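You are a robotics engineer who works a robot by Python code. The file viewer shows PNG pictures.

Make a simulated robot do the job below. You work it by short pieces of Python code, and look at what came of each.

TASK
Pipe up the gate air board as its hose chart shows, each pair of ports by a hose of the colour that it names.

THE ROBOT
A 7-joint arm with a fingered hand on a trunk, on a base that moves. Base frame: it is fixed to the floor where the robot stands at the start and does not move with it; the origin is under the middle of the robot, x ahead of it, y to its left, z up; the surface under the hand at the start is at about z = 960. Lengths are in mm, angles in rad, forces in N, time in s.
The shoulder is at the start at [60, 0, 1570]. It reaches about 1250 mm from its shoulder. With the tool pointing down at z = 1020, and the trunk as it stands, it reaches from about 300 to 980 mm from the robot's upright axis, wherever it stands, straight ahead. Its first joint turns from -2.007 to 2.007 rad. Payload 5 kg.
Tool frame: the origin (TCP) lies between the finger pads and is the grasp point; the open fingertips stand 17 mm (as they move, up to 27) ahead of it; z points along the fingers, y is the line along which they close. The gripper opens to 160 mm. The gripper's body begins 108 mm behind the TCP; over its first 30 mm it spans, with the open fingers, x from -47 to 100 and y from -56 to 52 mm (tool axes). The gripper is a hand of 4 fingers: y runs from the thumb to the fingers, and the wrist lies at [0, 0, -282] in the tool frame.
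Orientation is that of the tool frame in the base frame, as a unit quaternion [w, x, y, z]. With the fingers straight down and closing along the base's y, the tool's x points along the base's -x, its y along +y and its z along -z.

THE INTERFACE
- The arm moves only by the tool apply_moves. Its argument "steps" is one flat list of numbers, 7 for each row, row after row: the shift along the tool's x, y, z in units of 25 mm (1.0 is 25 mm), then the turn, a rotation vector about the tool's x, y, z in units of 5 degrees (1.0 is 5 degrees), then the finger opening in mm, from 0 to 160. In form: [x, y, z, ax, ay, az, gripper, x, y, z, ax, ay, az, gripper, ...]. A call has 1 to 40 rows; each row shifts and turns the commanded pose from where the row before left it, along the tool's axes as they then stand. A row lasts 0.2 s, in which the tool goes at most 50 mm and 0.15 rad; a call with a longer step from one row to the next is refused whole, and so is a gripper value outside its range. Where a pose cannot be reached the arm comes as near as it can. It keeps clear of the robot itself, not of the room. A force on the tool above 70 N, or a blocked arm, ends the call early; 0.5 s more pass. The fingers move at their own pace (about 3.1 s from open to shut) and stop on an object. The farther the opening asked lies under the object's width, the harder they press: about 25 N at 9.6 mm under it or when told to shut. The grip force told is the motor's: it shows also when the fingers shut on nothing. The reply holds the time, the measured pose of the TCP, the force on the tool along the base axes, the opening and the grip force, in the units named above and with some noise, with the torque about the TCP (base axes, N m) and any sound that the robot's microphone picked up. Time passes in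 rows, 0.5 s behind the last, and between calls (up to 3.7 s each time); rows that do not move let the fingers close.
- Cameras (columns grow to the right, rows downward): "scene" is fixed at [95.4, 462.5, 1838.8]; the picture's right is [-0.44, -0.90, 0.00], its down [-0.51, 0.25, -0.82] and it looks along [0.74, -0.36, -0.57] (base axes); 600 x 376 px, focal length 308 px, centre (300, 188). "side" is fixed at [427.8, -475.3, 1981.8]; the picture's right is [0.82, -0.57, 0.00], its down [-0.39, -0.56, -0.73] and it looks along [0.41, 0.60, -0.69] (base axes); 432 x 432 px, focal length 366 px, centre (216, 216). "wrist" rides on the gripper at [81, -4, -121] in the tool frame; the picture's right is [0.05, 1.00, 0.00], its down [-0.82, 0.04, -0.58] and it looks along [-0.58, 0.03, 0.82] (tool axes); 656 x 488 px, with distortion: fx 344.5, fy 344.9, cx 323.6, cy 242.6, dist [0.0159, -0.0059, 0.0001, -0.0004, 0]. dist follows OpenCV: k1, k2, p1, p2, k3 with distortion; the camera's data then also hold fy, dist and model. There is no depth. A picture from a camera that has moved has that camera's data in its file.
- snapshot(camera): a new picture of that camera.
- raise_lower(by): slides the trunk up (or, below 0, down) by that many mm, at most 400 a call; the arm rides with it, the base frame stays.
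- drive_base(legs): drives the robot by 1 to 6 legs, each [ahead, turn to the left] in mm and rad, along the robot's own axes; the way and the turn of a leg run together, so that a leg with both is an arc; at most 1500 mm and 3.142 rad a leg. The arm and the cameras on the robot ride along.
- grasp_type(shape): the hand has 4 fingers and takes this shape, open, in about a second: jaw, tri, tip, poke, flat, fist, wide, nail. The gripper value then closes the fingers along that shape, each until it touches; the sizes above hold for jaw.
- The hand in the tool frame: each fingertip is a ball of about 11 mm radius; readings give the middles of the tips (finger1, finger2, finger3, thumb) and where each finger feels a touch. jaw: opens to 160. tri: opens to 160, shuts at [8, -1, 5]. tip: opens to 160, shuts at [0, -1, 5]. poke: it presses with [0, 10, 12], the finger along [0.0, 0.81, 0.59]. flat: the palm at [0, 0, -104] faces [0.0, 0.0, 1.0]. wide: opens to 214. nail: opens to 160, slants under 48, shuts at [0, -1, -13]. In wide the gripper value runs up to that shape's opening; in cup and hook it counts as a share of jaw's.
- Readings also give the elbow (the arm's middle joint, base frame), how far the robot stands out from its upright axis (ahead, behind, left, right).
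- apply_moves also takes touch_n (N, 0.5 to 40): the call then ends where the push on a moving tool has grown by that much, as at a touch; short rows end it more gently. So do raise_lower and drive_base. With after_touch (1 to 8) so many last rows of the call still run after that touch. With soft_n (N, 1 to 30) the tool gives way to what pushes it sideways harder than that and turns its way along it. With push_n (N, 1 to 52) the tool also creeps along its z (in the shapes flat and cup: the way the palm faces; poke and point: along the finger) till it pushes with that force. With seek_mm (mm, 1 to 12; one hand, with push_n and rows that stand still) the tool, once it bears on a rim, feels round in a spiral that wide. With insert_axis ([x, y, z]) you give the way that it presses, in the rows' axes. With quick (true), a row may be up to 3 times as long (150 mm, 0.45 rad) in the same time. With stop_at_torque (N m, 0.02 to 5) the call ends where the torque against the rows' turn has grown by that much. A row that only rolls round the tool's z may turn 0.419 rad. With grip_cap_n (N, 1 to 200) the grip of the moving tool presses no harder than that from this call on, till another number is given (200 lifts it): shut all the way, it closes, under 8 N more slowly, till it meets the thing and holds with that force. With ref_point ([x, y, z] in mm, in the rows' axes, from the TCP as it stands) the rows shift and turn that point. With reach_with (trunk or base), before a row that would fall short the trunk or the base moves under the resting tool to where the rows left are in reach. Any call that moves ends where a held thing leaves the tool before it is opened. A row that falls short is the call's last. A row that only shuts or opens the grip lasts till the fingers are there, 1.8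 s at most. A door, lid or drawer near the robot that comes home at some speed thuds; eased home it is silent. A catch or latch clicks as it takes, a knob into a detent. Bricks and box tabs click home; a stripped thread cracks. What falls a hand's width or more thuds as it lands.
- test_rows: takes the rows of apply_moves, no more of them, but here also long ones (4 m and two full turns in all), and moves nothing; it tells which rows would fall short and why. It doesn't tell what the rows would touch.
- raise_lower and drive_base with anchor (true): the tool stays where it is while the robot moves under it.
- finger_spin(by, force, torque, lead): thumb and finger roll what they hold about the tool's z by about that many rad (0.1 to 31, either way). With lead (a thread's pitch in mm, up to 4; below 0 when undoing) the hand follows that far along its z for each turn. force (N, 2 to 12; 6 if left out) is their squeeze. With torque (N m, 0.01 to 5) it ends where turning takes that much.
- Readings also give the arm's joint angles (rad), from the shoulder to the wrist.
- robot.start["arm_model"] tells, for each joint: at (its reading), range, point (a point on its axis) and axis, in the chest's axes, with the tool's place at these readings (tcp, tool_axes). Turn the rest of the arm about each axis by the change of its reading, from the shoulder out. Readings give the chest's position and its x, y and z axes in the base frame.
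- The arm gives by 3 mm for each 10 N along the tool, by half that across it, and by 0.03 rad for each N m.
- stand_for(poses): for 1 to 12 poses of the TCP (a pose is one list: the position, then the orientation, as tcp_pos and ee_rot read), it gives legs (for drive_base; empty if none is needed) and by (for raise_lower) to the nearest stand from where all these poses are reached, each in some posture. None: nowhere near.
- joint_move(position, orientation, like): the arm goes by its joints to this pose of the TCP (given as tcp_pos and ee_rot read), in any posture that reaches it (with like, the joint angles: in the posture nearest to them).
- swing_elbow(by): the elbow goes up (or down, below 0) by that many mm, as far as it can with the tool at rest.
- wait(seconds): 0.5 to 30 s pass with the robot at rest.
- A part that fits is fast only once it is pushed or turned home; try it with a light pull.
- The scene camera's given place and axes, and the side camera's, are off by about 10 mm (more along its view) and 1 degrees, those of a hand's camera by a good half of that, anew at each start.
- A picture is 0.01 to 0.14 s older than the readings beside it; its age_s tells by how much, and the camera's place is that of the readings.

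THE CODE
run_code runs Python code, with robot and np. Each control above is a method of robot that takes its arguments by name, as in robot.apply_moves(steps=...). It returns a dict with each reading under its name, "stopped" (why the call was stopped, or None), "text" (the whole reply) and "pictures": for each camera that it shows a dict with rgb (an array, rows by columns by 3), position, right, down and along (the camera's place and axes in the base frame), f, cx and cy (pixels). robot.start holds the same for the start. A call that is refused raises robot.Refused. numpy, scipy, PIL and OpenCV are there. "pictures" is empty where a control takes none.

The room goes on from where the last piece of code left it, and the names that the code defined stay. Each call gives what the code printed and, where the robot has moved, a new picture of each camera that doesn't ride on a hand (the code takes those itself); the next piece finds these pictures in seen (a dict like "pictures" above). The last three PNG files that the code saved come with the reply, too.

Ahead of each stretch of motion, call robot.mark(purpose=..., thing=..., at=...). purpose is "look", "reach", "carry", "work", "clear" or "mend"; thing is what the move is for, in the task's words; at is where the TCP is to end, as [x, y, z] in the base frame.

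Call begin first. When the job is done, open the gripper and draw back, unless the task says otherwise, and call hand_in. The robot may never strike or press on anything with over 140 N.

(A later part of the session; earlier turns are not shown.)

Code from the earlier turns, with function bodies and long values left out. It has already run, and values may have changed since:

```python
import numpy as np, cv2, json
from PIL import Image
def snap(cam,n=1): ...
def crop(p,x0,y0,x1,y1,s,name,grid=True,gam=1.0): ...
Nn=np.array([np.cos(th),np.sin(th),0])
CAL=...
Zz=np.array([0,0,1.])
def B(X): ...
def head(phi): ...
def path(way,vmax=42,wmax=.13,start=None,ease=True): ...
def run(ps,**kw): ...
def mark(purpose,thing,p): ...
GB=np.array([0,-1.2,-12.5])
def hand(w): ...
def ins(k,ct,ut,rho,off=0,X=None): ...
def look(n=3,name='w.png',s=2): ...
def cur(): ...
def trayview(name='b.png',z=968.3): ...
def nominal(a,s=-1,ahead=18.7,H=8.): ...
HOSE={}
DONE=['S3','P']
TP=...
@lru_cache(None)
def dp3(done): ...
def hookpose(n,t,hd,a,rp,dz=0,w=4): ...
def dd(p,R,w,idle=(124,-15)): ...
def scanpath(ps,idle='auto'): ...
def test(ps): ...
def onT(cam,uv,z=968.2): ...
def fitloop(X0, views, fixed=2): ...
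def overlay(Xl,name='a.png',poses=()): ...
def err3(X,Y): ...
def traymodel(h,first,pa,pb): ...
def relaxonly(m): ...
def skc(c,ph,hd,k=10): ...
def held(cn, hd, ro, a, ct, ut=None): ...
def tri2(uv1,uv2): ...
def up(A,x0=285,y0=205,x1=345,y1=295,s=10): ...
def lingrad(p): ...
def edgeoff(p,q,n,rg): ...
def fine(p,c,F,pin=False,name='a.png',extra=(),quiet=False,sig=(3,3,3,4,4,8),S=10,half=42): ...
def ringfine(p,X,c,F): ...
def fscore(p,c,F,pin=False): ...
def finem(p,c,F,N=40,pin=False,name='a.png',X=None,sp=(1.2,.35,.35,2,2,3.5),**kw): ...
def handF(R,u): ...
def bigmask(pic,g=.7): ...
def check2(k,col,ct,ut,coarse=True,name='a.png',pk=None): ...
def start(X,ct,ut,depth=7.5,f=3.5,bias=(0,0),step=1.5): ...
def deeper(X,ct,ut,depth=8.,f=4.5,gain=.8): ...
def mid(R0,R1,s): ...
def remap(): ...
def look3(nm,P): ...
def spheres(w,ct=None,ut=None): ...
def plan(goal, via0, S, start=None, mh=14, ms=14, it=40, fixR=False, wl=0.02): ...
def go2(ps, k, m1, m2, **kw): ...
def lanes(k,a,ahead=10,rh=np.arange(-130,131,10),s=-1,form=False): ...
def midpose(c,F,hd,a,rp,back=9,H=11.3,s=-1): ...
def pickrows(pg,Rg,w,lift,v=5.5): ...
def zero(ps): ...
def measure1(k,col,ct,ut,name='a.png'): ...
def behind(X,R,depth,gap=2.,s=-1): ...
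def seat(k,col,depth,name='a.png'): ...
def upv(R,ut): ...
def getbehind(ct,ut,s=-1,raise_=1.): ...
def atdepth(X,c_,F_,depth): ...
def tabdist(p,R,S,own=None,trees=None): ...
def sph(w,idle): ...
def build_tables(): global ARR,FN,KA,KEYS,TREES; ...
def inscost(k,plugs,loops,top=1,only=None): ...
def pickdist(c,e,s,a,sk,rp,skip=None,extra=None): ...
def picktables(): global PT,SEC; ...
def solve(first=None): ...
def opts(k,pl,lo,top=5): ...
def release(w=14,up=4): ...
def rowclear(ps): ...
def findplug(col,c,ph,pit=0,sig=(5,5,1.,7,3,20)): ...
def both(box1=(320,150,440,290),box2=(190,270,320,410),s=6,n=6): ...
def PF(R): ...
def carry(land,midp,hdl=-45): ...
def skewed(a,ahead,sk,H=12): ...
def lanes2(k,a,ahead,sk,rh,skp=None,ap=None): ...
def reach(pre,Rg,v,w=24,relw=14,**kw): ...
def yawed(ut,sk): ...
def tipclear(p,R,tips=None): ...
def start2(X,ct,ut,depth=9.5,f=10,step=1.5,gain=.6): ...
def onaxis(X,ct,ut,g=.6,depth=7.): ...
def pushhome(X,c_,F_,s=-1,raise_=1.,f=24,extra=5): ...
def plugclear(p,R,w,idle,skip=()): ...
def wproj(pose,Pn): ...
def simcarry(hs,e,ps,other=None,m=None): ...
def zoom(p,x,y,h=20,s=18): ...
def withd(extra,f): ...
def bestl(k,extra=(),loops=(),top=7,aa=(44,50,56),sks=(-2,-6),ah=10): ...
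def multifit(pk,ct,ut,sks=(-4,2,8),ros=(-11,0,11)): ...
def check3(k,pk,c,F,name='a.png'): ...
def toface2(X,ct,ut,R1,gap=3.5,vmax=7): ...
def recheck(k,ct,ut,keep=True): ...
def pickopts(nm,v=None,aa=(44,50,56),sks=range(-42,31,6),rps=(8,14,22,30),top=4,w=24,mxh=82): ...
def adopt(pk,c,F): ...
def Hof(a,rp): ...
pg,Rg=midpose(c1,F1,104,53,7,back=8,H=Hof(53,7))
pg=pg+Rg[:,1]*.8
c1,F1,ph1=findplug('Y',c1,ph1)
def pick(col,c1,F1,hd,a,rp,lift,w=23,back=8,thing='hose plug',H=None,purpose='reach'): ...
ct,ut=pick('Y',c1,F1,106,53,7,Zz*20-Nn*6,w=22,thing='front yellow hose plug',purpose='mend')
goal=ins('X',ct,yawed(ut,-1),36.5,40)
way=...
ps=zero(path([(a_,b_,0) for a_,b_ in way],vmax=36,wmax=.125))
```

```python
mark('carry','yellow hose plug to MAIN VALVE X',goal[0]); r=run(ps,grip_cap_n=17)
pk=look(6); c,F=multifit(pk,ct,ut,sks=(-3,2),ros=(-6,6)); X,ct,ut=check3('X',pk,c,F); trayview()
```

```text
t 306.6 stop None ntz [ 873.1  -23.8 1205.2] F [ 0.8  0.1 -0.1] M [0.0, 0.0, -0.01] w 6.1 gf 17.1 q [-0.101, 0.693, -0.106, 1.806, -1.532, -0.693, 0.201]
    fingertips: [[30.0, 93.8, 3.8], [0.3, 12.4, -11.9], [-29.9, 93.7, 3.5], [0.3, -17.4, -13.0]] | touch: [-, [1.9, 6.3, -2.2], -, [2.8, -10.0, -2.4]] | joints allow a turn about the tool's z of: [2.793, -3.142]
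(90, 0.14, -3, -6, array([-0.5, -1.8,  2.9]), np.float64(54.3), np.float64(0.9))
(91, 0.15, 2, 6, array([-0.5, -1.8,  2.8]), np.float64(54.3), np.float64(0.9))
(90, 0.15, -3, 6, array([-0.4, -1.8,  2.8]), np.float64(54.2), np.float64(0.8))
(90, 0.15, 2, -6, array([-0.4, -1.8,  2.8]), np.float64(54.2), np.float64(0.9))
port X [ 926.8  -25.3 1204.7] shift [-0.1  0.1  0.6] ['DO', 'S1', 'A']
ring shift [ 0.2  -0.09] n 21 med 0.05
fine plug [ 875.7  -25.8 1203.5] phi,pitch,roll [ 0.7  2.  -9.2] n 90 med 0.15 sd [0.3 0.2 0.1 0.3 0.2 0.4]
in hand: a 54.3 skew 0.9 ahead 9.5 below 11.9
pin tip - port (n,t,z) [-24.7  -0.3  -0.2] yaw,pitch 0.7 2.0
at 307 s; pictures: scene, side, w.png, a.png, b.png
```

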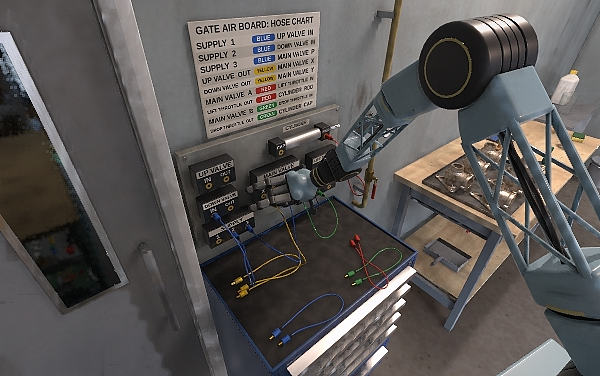

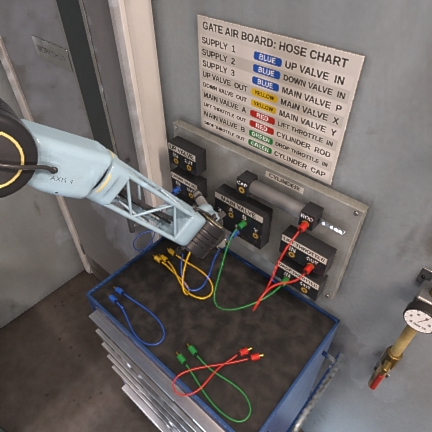

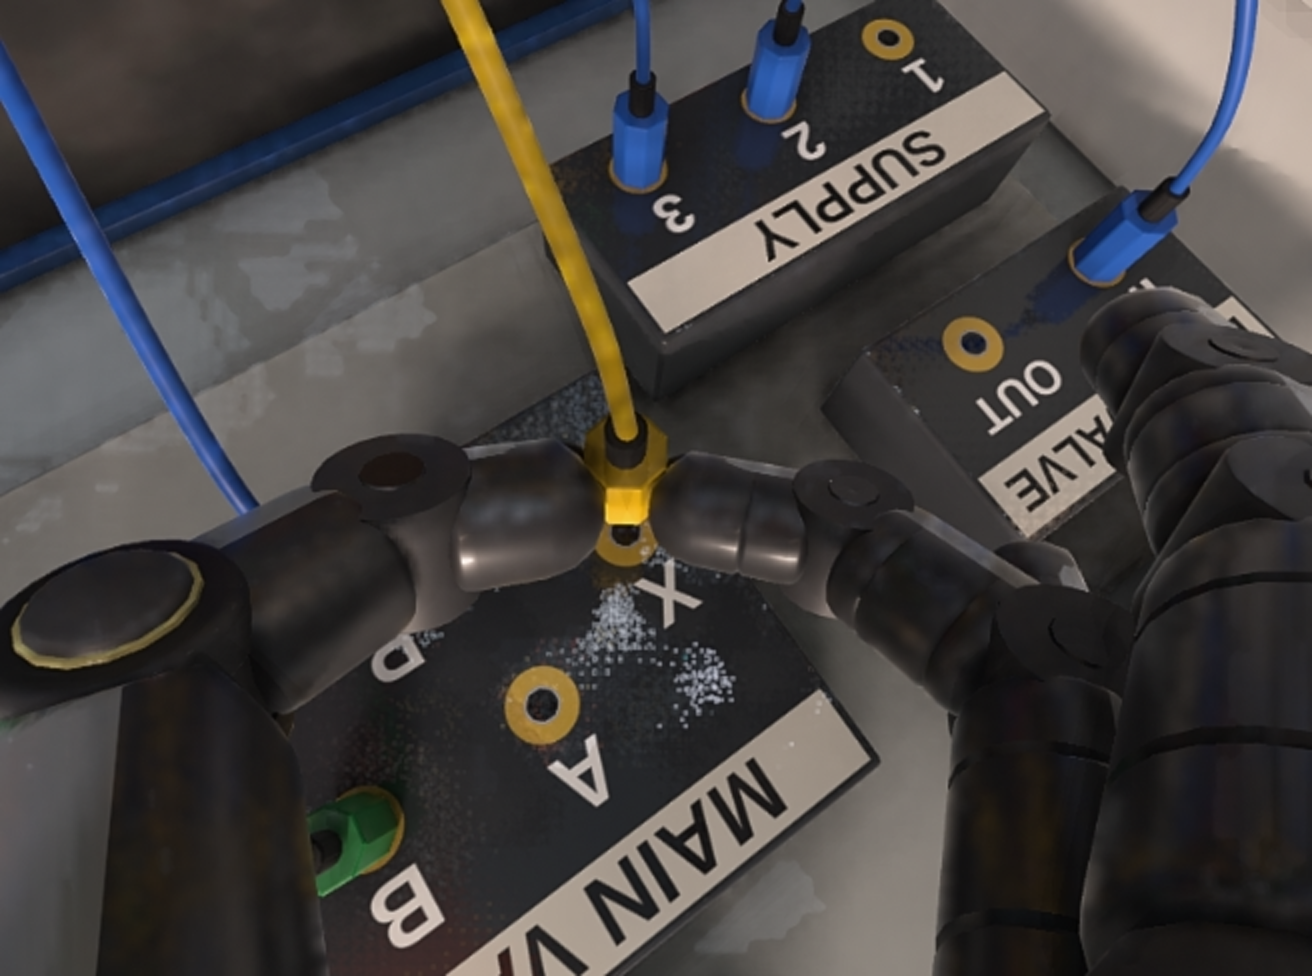

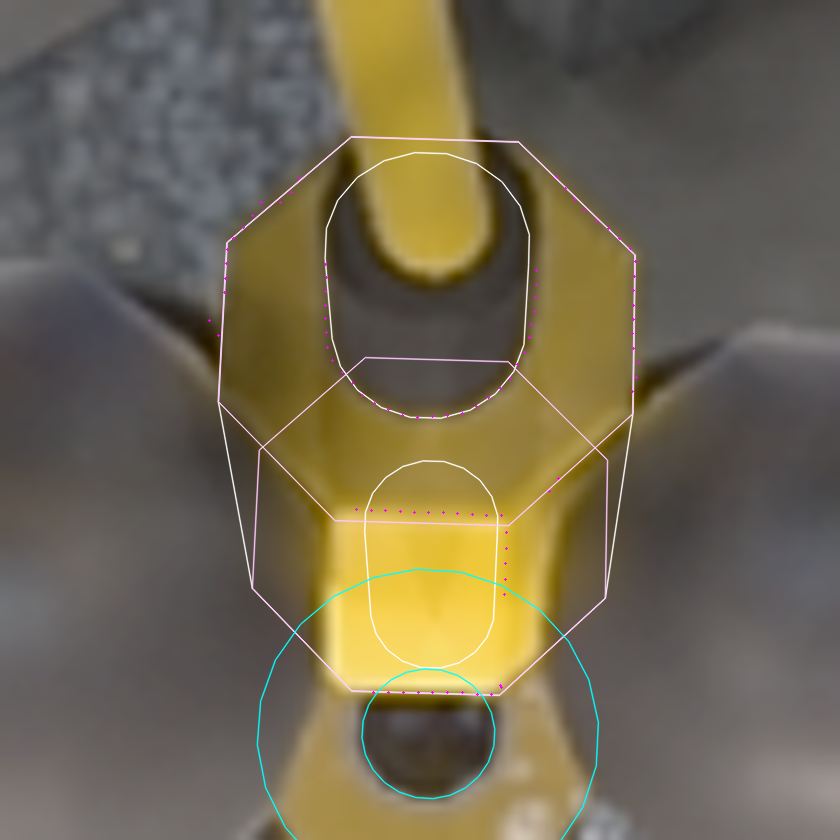

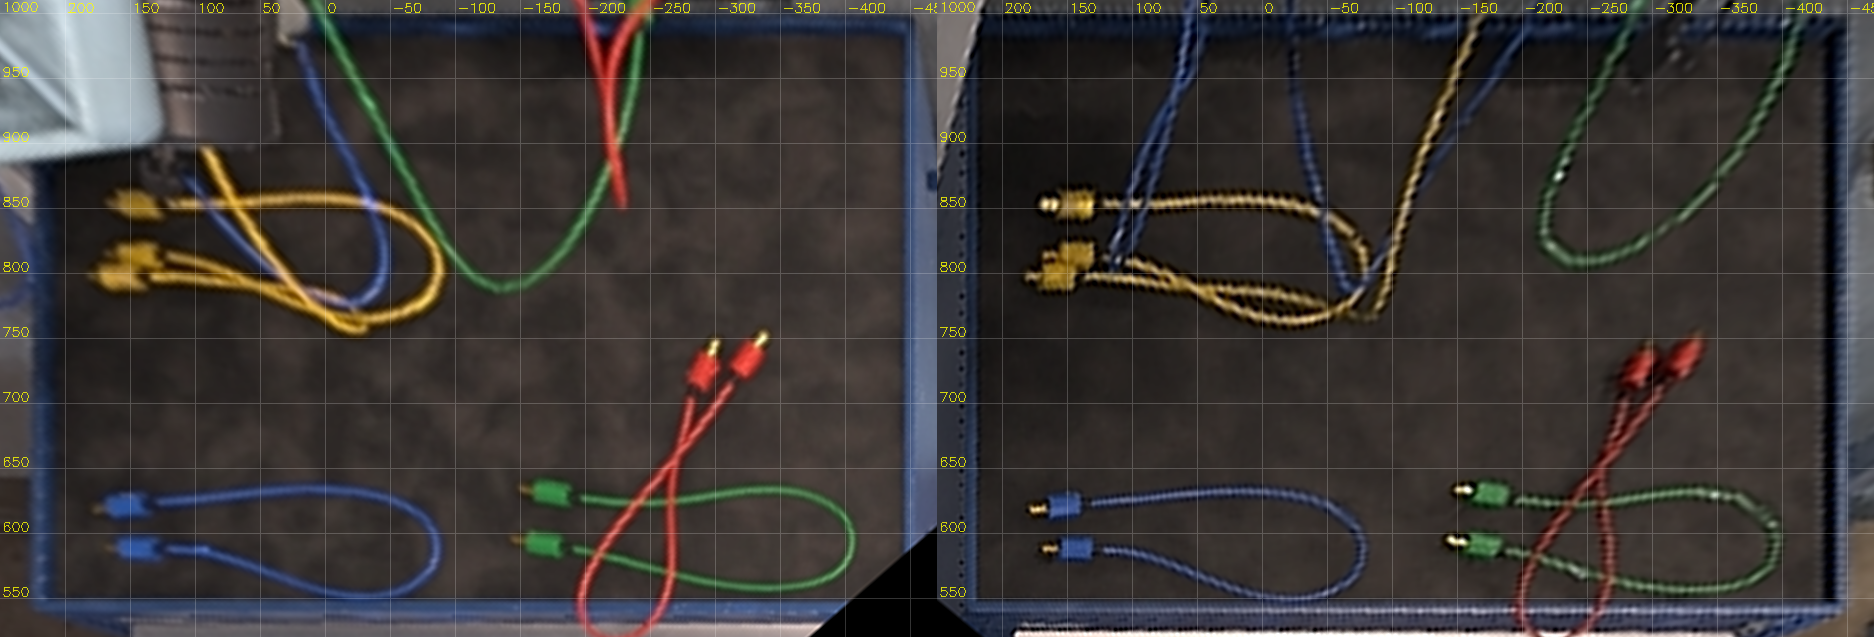

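```python
p,R=cur(); p1=X+Nn*7.5-R@(ct+ut*26.4); print(dd(p1,R,10,None),tipclear(p1,R),dd(p1-Nn*2,R,18)[0])
r=toface2(X,ct,ut,R,gap=4); X,ct2,ut2=recheck('X',ct,ut)
```

```text
([(4, 'th', 'plugP'), (7, 'f3', 'DOWN')], [(2, 'th', 'BT'), (8, 'th', 'SP')]) [(33.6, 'DOWN', array([ 883.,   63., 1244.])), (15.1, 'DOWN', array([ 930.,   42., 1274.]))] [(2, 'th', 'plugP'), (3, 'f3', 'UP')]
t 307.9 stop None ntz [ 894.8  -25.  1205.6] F [ 0.4  0.  -0.1] M [0.0, 0.02, 0.01] w 6.1 gf 17.2 q [-0.108, 0.719, -0.11, 1.749, -1.56, -0.691, 0.248]
    fingertips: [[30.0, 93.8, 3.8], [0.3, 12.4, -11.9], [-29.9, 93.7, 3.5], [0.3, -17.4, -13.0]] | touch: [-, [1.6, 5.5, -2.5], -, [2.1, -10.2, -1.4]] | joints allow a turn about the tool's z of: [2.618, -3.142]
port X [ 927.4  -26.8 1204.1] shift [ 0.5 -1.3 -0. ] ['DO', 'A']
ring shift [ 0.16 -0.02] n 13 med 0.03
fine plug [ 897.3  -27.5 1203.3] phi,pitch,roll [ 1.1  2.2 -9.3] n 91 med 0.15 sd [0.3 0.2 0.1 0.3 0.2 0.4]
in hand: a 54.1 skew 1.2 ahead 9.3 below 11.9
pin tip - port (n,t,z) [-3.8 -0.4  0.3] yaw,pitch 1.1 2.2
plug moved in hand by 0.4 | old plug pose: pin tip - port (n,t,z) [-3.5 -0.6  0.2] yaw,pitch 0.7 2.1
at 308 s; pictures: scene, side, a.png
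```

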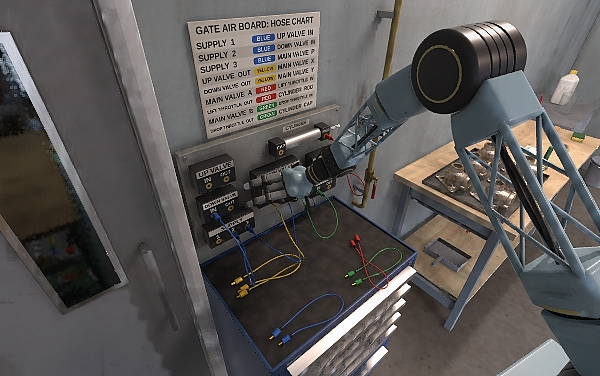

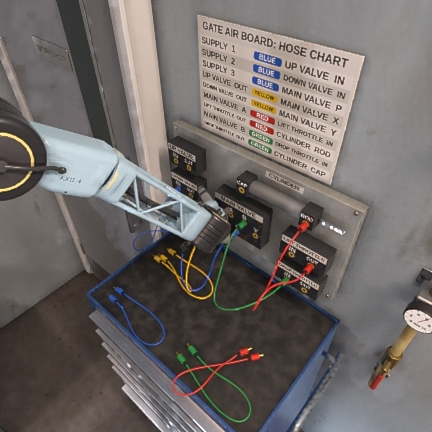

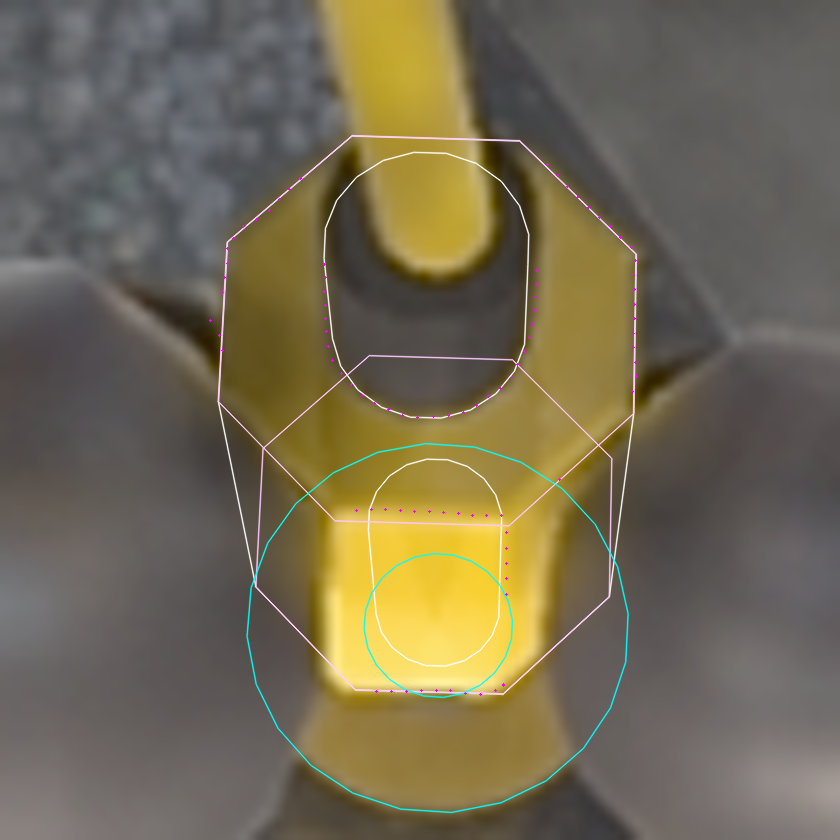

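```python
ct,ut=ct2,ut2
mark('work','yellow plug into MAIN VALVE X',cur()[0]+Nn*12)
start2(X,ct,ut,depth=9.3); X,ct2,ut2=recheck('X',ct,ut)
```

```text
t 310.1 stop None ntz [ 906.1  -23.9 1207.3] F [-3.8  0.2 -0.8] M [0.04, 0.0, -0.02] w 6.1 gf 17.2 q [-0.113, 0.737, -0.113, 1.716, -1.578, -0.691, 0.278]
    fingertips: [[30.0, 93.8, 3.8], [0.3, 12.4, -11.9], [-29.9, 93.7, 3.5], [0.3, -17.4, -13.0]] | touch: [-, [1.9, 6.1, -1.7], -, [1.6, -10.2, -1.9]] | joints allow a turn about the tool's z of: [2.618, -4.014]
depth about 6.9
port X [ 926.7  -25.3 1203.8] shift [-0.2  0.2 -0.3] ['DO', 'A']
ring hidden 11
fine plug [ 907.7  -25.  1203.3] phi,pitch,roll [ 1.7  1.3 -9. ] n 87 med 0.14 sd [0.3 0.2 0.1 0.3 0.2 0.4]
in hand: a 53.0 skew 1.2 ahead 9.4 below 11.7
pin tip - port (n,t,z) [7.3 1.  0.1] yaw,pitch 1.7 1.3
plug moved in hand by 0.6 | old plug pose: pin tip - port (n,t,z) [7.5 0.7 0.5] yaw,pitch 1.0 2.2
at 310 s; pictures: scene, side, a.png
```

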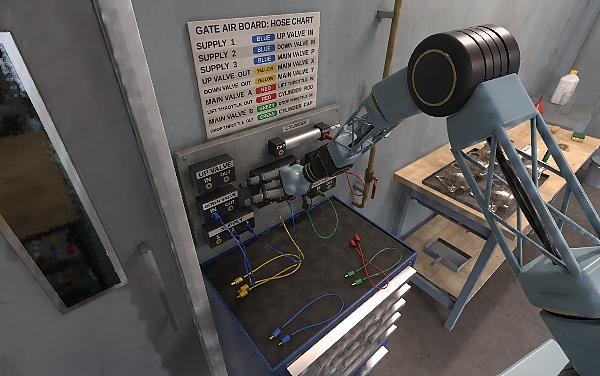

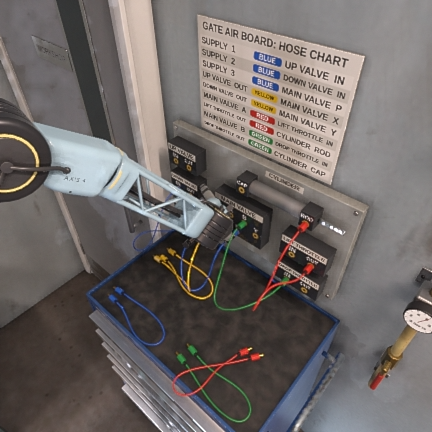

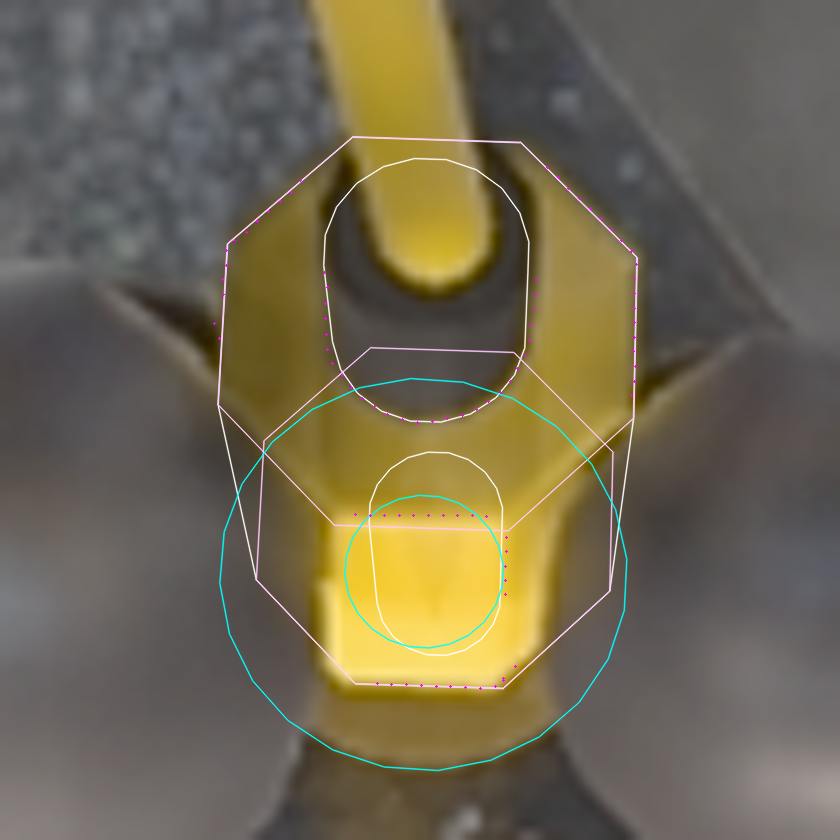

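```python
ct,ut=ct2,ut2
ps=[(a_,b_,min(w_,15)) for a_,b_,w_ in getbehind(ct,ut)]; print(scanpath(ps))
r=run(ps,grip_cap_n=17)
X,c_,F_=seat('X','Y',6.8)
```

```text
shift [-19.9   1.9  -5.1]
[(1, 'th', 'BT', 0), (2, 'f3', 'UP', 0), (2, 'th', 'plugP', 0), (5, 'th', 'SP', 2)]
t 312.7 stop None ntz [ 888.   -21.5 1202.1] F [-0.7  0.6 -0.3] M [0.01, 0.01, -0.02] w 4.3 gf 0.1 q [-0.108, 0.716, -0.105, 1.772, -1.536, -0.686, 0.216]
    fingertips: [[30.0, 123.8, -14.9], [0.3, 12.4, -11.9], [-29.8, 122.1, -11.3], [0.4, -15.2, -14.1]] | joints allow a turn about the tool's z of: [2.793, -3.142]
port X [ 927.2  -25.3 1204.3] shift [0.3 0.2 0.2] ['DO', 'A']
fine plug [ 910.9  -23.7 1201.7] phi,pitch,roll [ -2.    4.8 -10.7] n 50 med 0.12 sd [0.8 0.4 0.1 0.3 0.2 0.6]
tip-port [10.   0.7 -0.3] back face in tool [-8.5 -1.6  6.5] pinch y 0.0
at 313 s; pictures: scene, side, w.png, a.png
```

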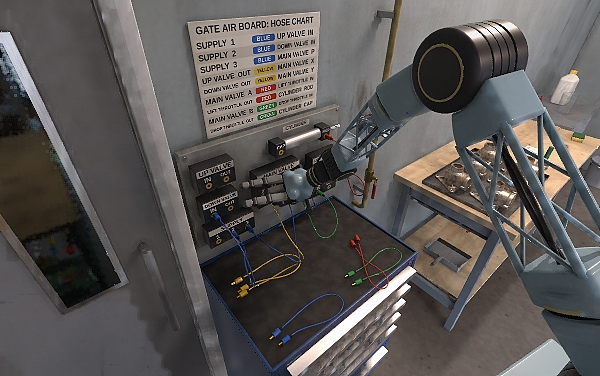

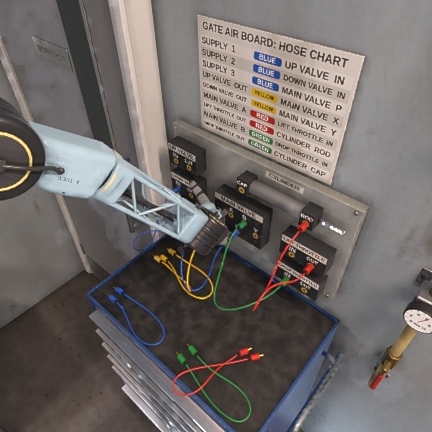

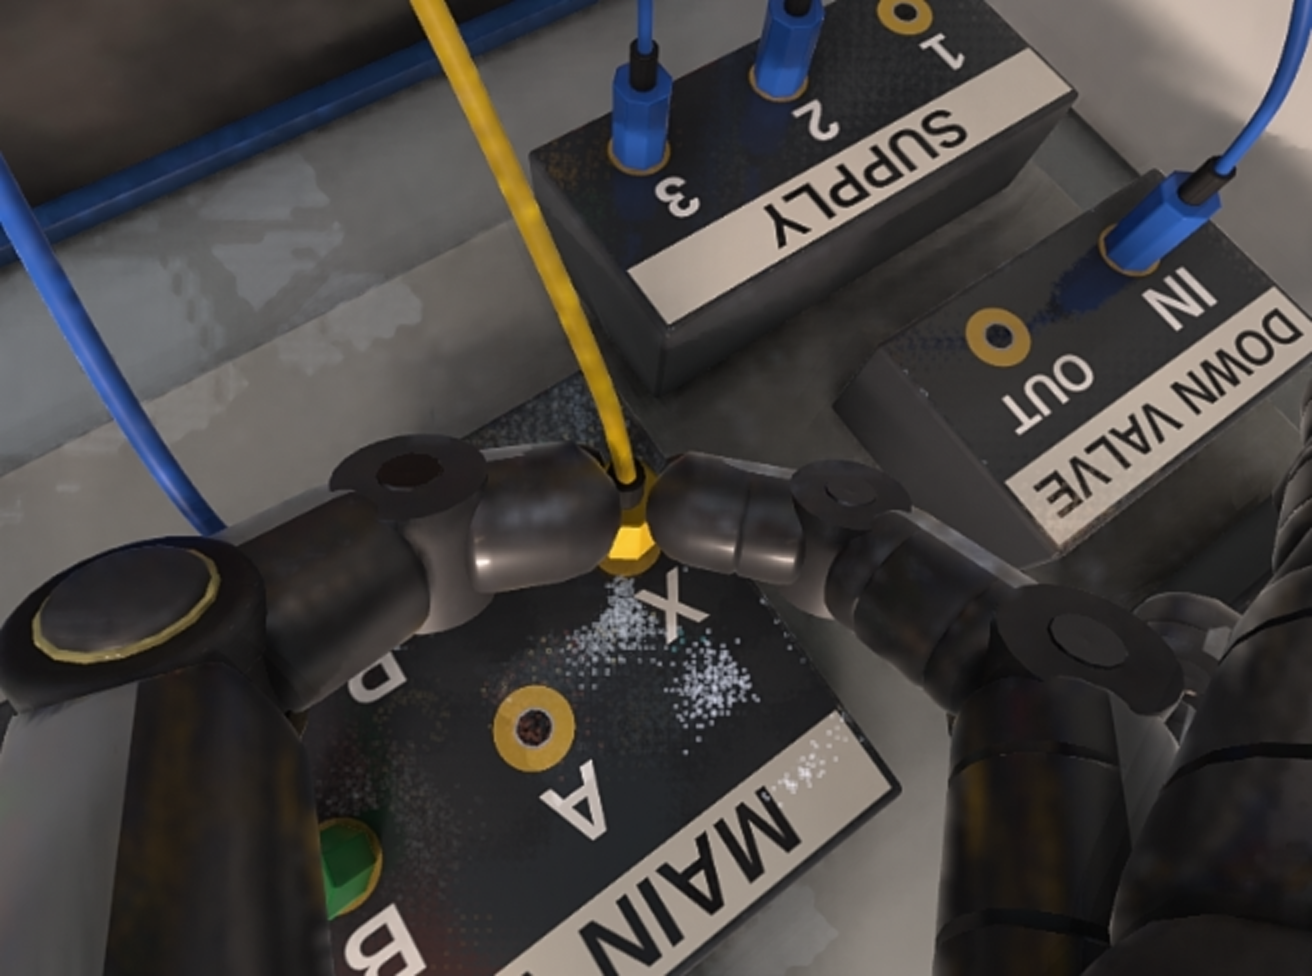

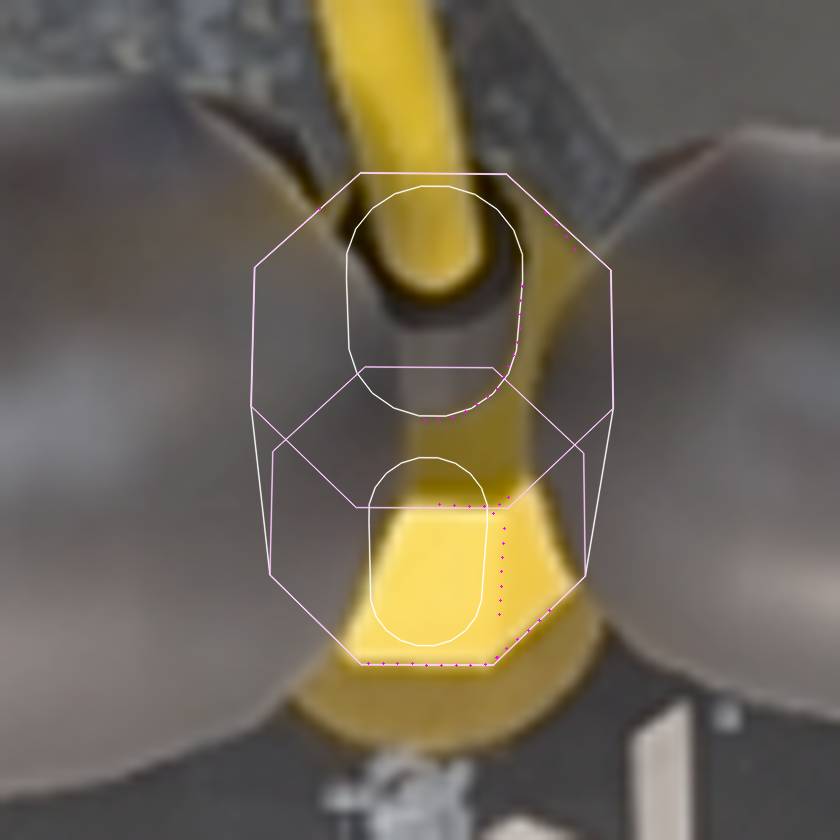

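```python
c_=atdepth(X,c_,F_,6.8); ok=pushhome(X,c_,F_); print(ok)
X,c_,F_=seat('X','Y',14.4); trayview()
```

```text
gap 1.5 side [-0.   0.2 -2.9] axis [-0.  -1.3  0. ] push 13.9
t 315.1 stop None ntz [ 898.8  -25.3 1201.4] F [-10.2  -1.6  -0.3] M [-0.01, 0.0, -0.09] w 5.6 gf 0.1 q [-0.108, 0.731, -0.11, 1.74, -1.553, -0.688, 0.246]
    fingertips: [[30.0, 123.8, -14.9], [0.3, 13.6, -11.1], [-29.1, 125.2, -15.1], [0.4, -15.2, -14.1]] | touch: [-, -, -, [-7.0, -6.4, -1.4]] | joints allow a turn about the tool's z of: [2.793, -3.142] | heard: snap
True
port X [ 927.2  -25.7 1205.3] shift [ 0.3 -0.2  1.2] ['DO', 'A']
fine plug [ 918.1  -25.6 1204.4] phi,pitch,roll [  1.7   1.  -12.8] n 50 med 0.18 sd [0.5 0.2 0.1 0.3 0.2 0.8]
tip-port [17.2  0.8 -0.4] back face in tool [-6.7  0.6  3.9] pinch y 0.6
at 315 s; pictures: scene, side, w.png, a.png, b.png
```

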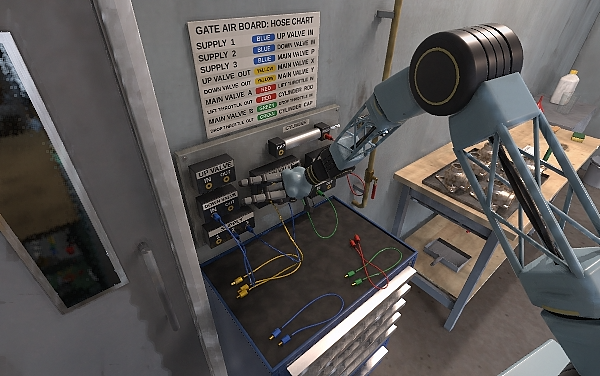

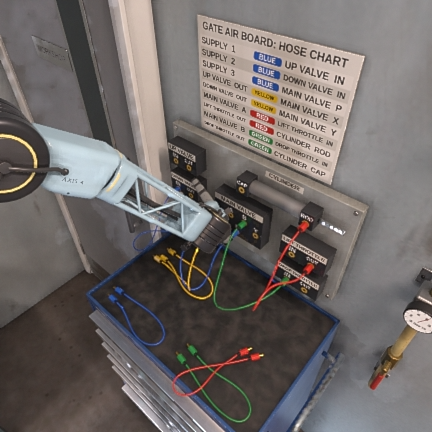

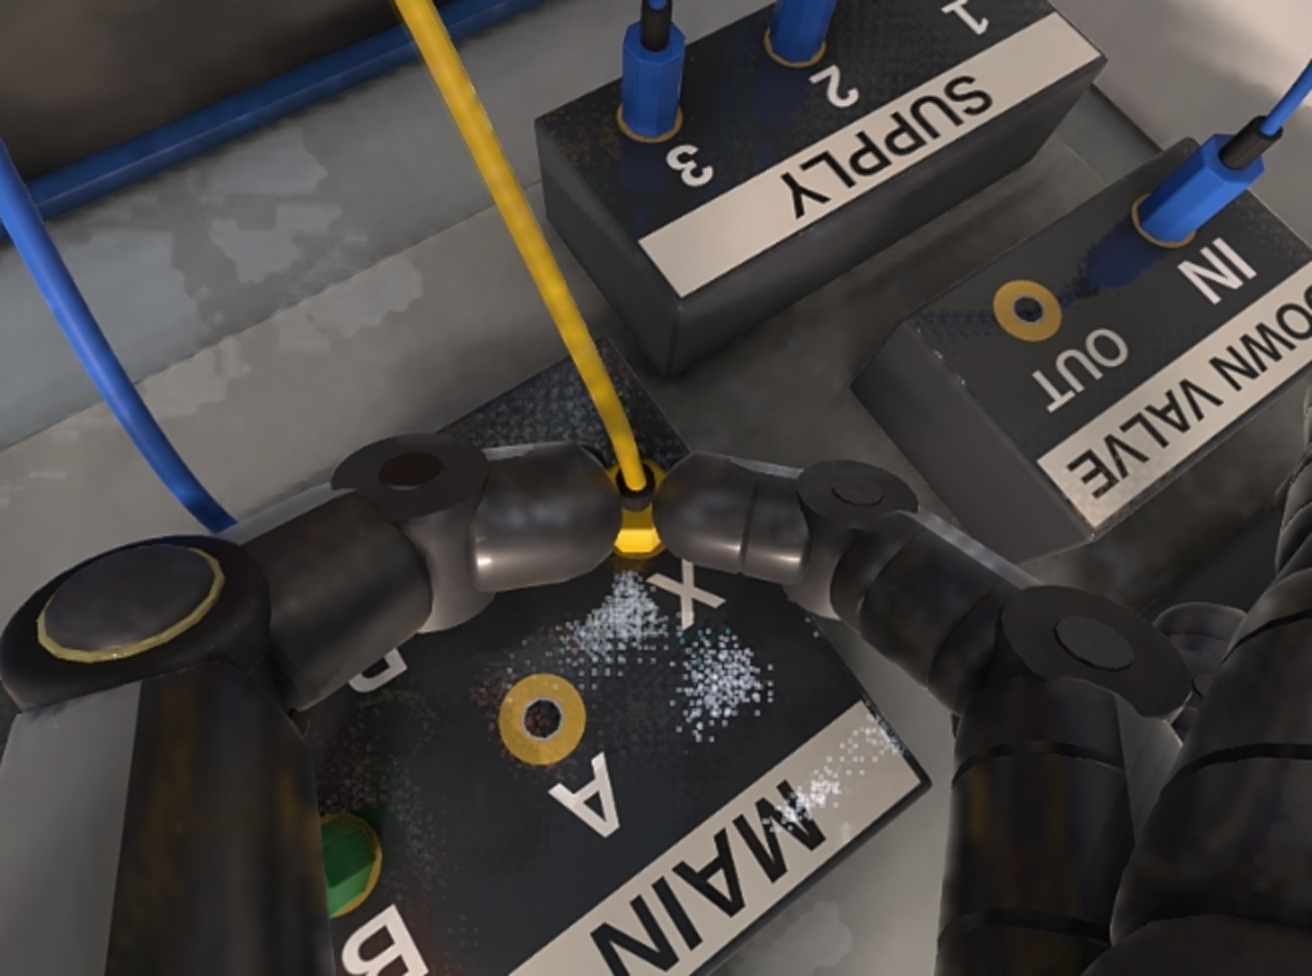

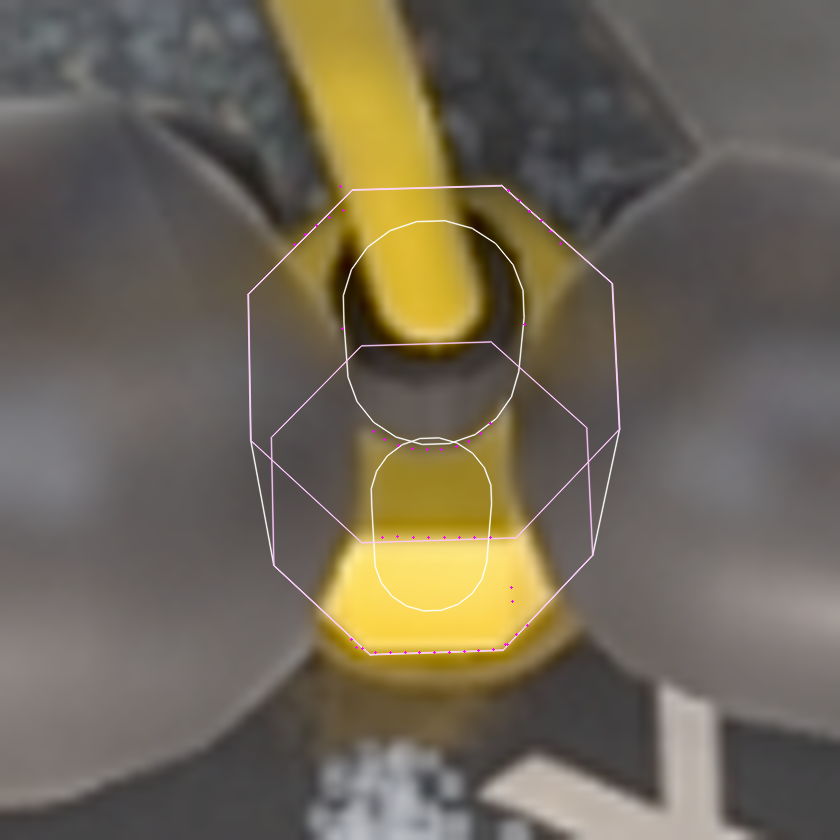

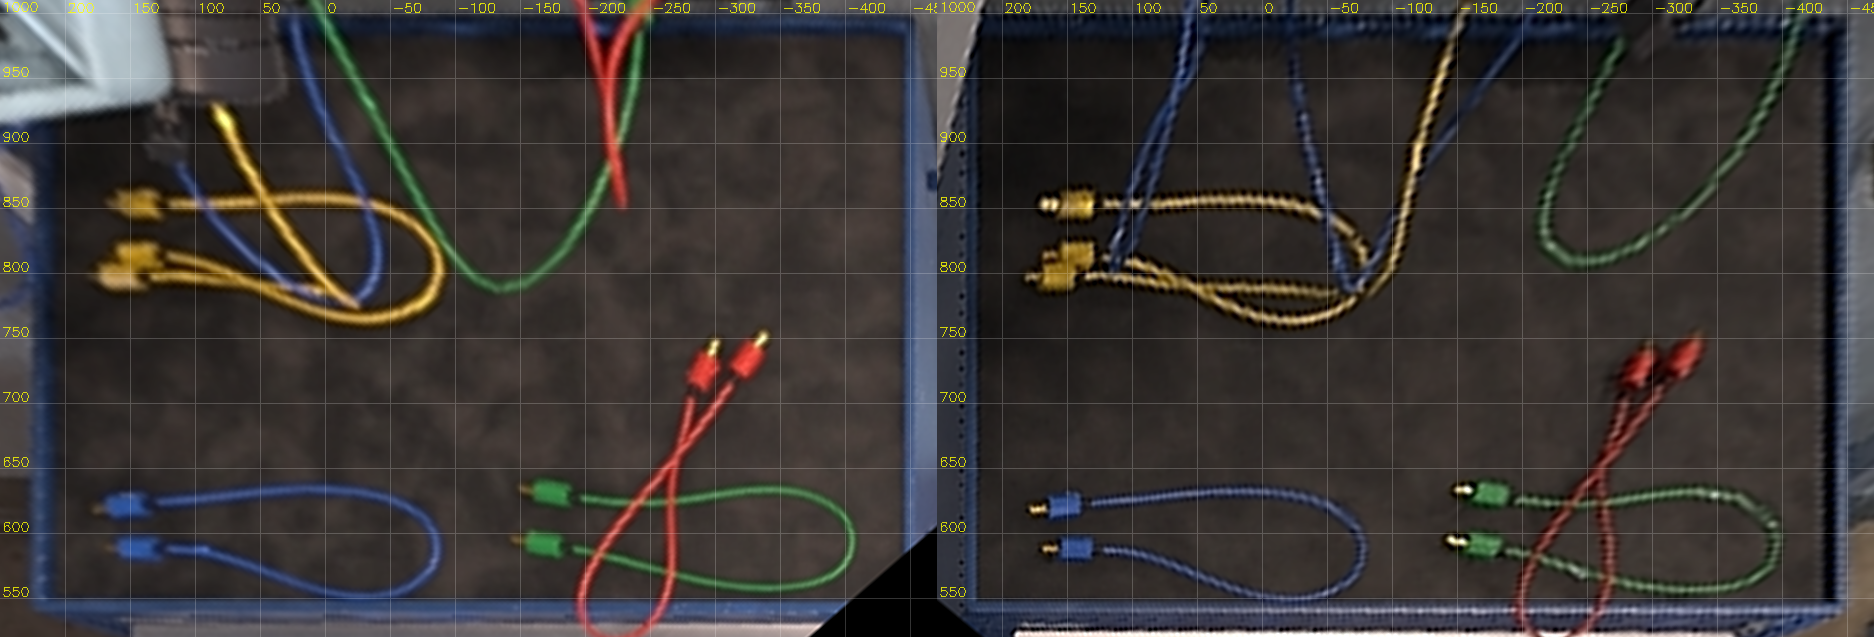

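```python
DONE.append('X'); TP.pop('Y2b'); TP['Y2a']=(798,157,92); TP['Y1b']=(814,143,90); TP['Y1a']=(853,143,90); TP['B1a']=(622,153,95)
print(GB)
pc=snap('scene',8); pd_=snap('side',8)
Image.fromarray(crop(pc,220,190,320,305,9,None,gam=.8)).save('a.png'); Image.fromarray(crop(pd_,140,225,240,310,10,None,gam=.8)).save('c.png')
```

```text
[  0.   -1.2 -12.5]
at 315 s; pictures: a.png, c.png
```

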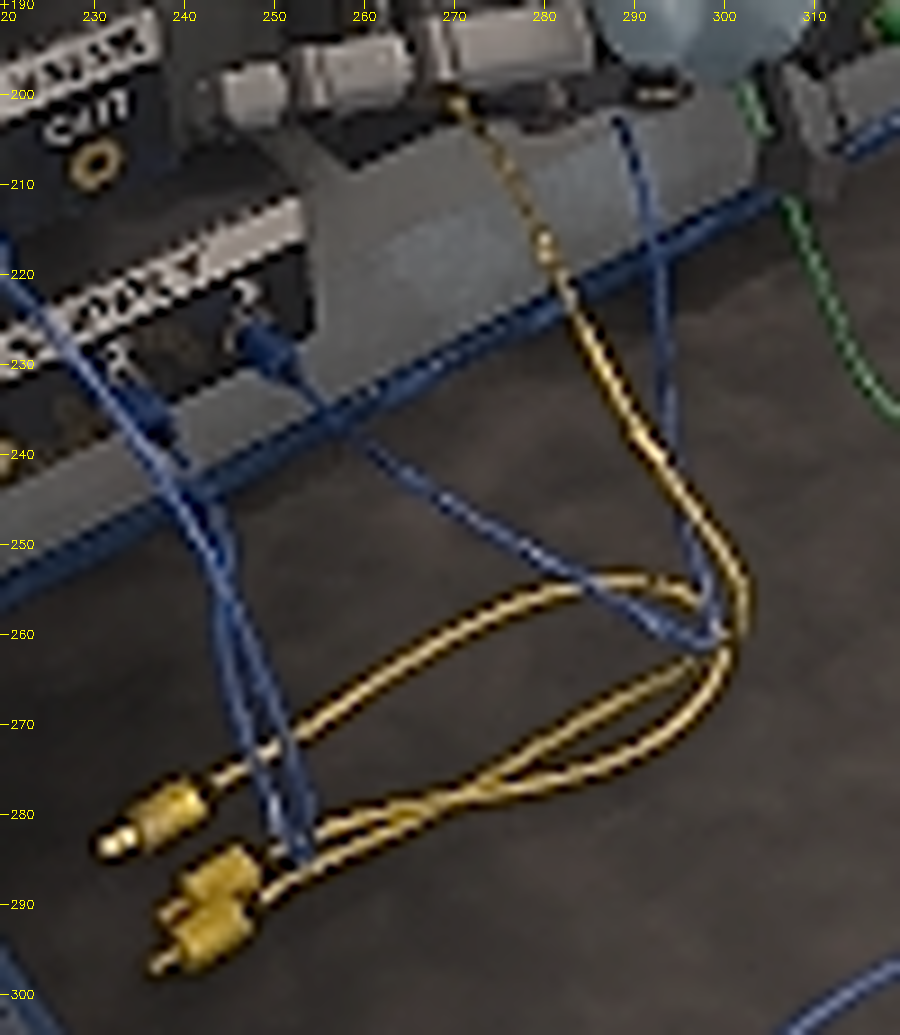

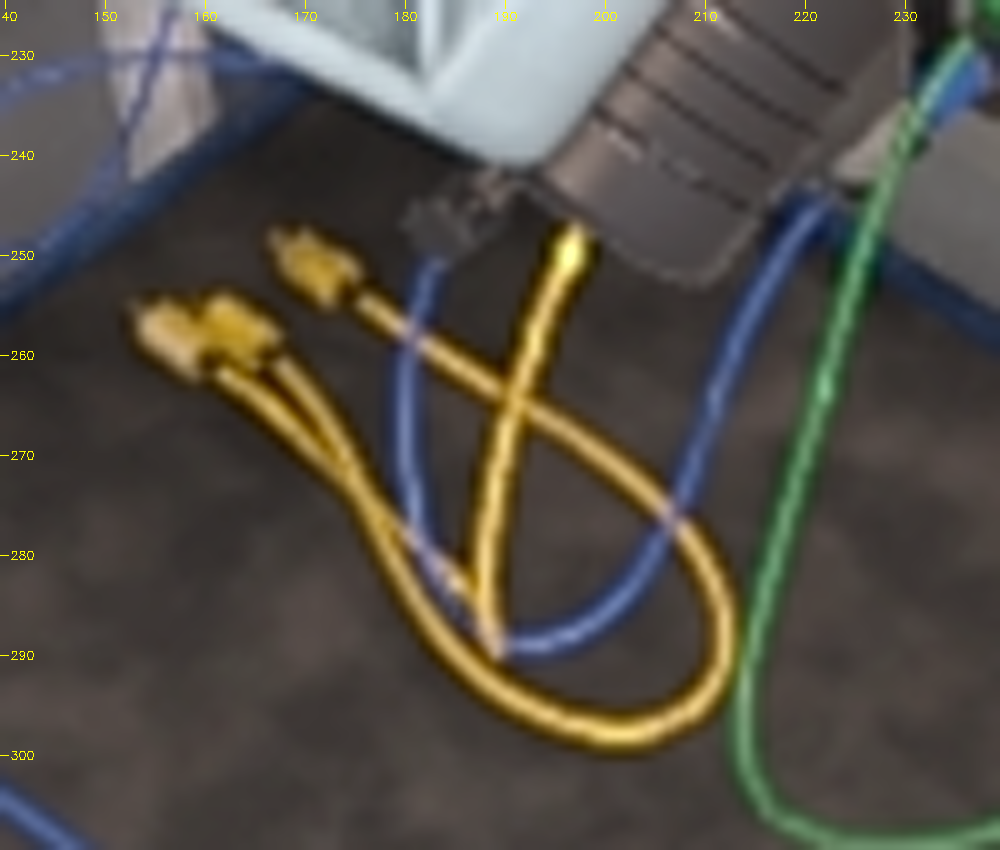

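```python
print(hand(6)['nails'].round(1)); print(hand(6)['th'].round(0)[:8]); print(hand(6)['f2'].round(0)[:8])
scY=np.array([(270.5,201.5),(276,209),(281,219),(286,229),(292,239),(298,248),(301.5,254),(302,258),(299,261.5),(294,264.5),(286,268.5),(278,274),(268,280),(258,284.5),(250,289)],float)
svY=np.array([(197,248),(193.5,256),(190.5,266),(188.5,276),(188,284),(189,289),(185,283),(180,277),(174,271),(167,265.5),(162,262)],float)
X0=np.array([(915,-25.5,1204),(865,-26,1192),(820,-28,1155),(785,-35,1100),(762,-48,1040),(765,-48,990),(780,-10,968),(790,40,963),(796,95,965),(798,130,968),(798,157,968)],float)
XL=fitloop(X0,[(pc,CAL['scene'],scY),(pd_,CAL['side'],svY)]); print(XL[::5].round()); overlay([XL,HOSE['SP']])
```

```text
@lru_cache(None)
[[-7.4 -6.9  0.6  1. ]
 [-7.4  4.9  0.6  1. ]
 [ 7.4 -6.9  0.6  1. ]
 [ 7.4  4.9  0.6  1. ]]
[[  0. -14. -13.  11.]
 [  0. -23. -16.  11.]
 [  0. -32. -20.  11.]
 [  0. -40. -24.  12.]
 [  0. -40. -24.  12.]
 [  0. -46. -30.  13.]
 [  0. -51. -36.  13.]
 [  0. -57. -42.  13.]]
[[  0.  12. -12.  11.]
 [  0.  22. -17.  11.]
 [  0.  30. -21.  11.]
 [  0.  40. -25.  12.]
 [  0.  40. -25.  12.]
 [  0.  42. -32.  12.]
 [  0.  45. -39.  12.]
 [  0.  48. -46.  13.]]
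rms px 0.21 length 513.0
[[ 915.  -26. 1204.]
 [ 884.  -29. 1198.]
 [ 854.  -29. 1180.]
 [ 826.  -29. 1155.]
 [ 799.  -31. 1125.]
 [ 774.  -38. 1093.]
 [ 754.  -47. 1061.]
 [ 750.  -52. 1030.]
 [ 760.  -47. 1004.]
 [ 774.  -25.  986.]
 [ 786.    4.  971.]
 [ 794.   35.  959.]
 [ 801.   69.  954.]
 [ 804.  101.  955.]
 [ 803.  123.  959.]
 [ 799.  140.  963.]]
at 315 s; pictures: a.png
```

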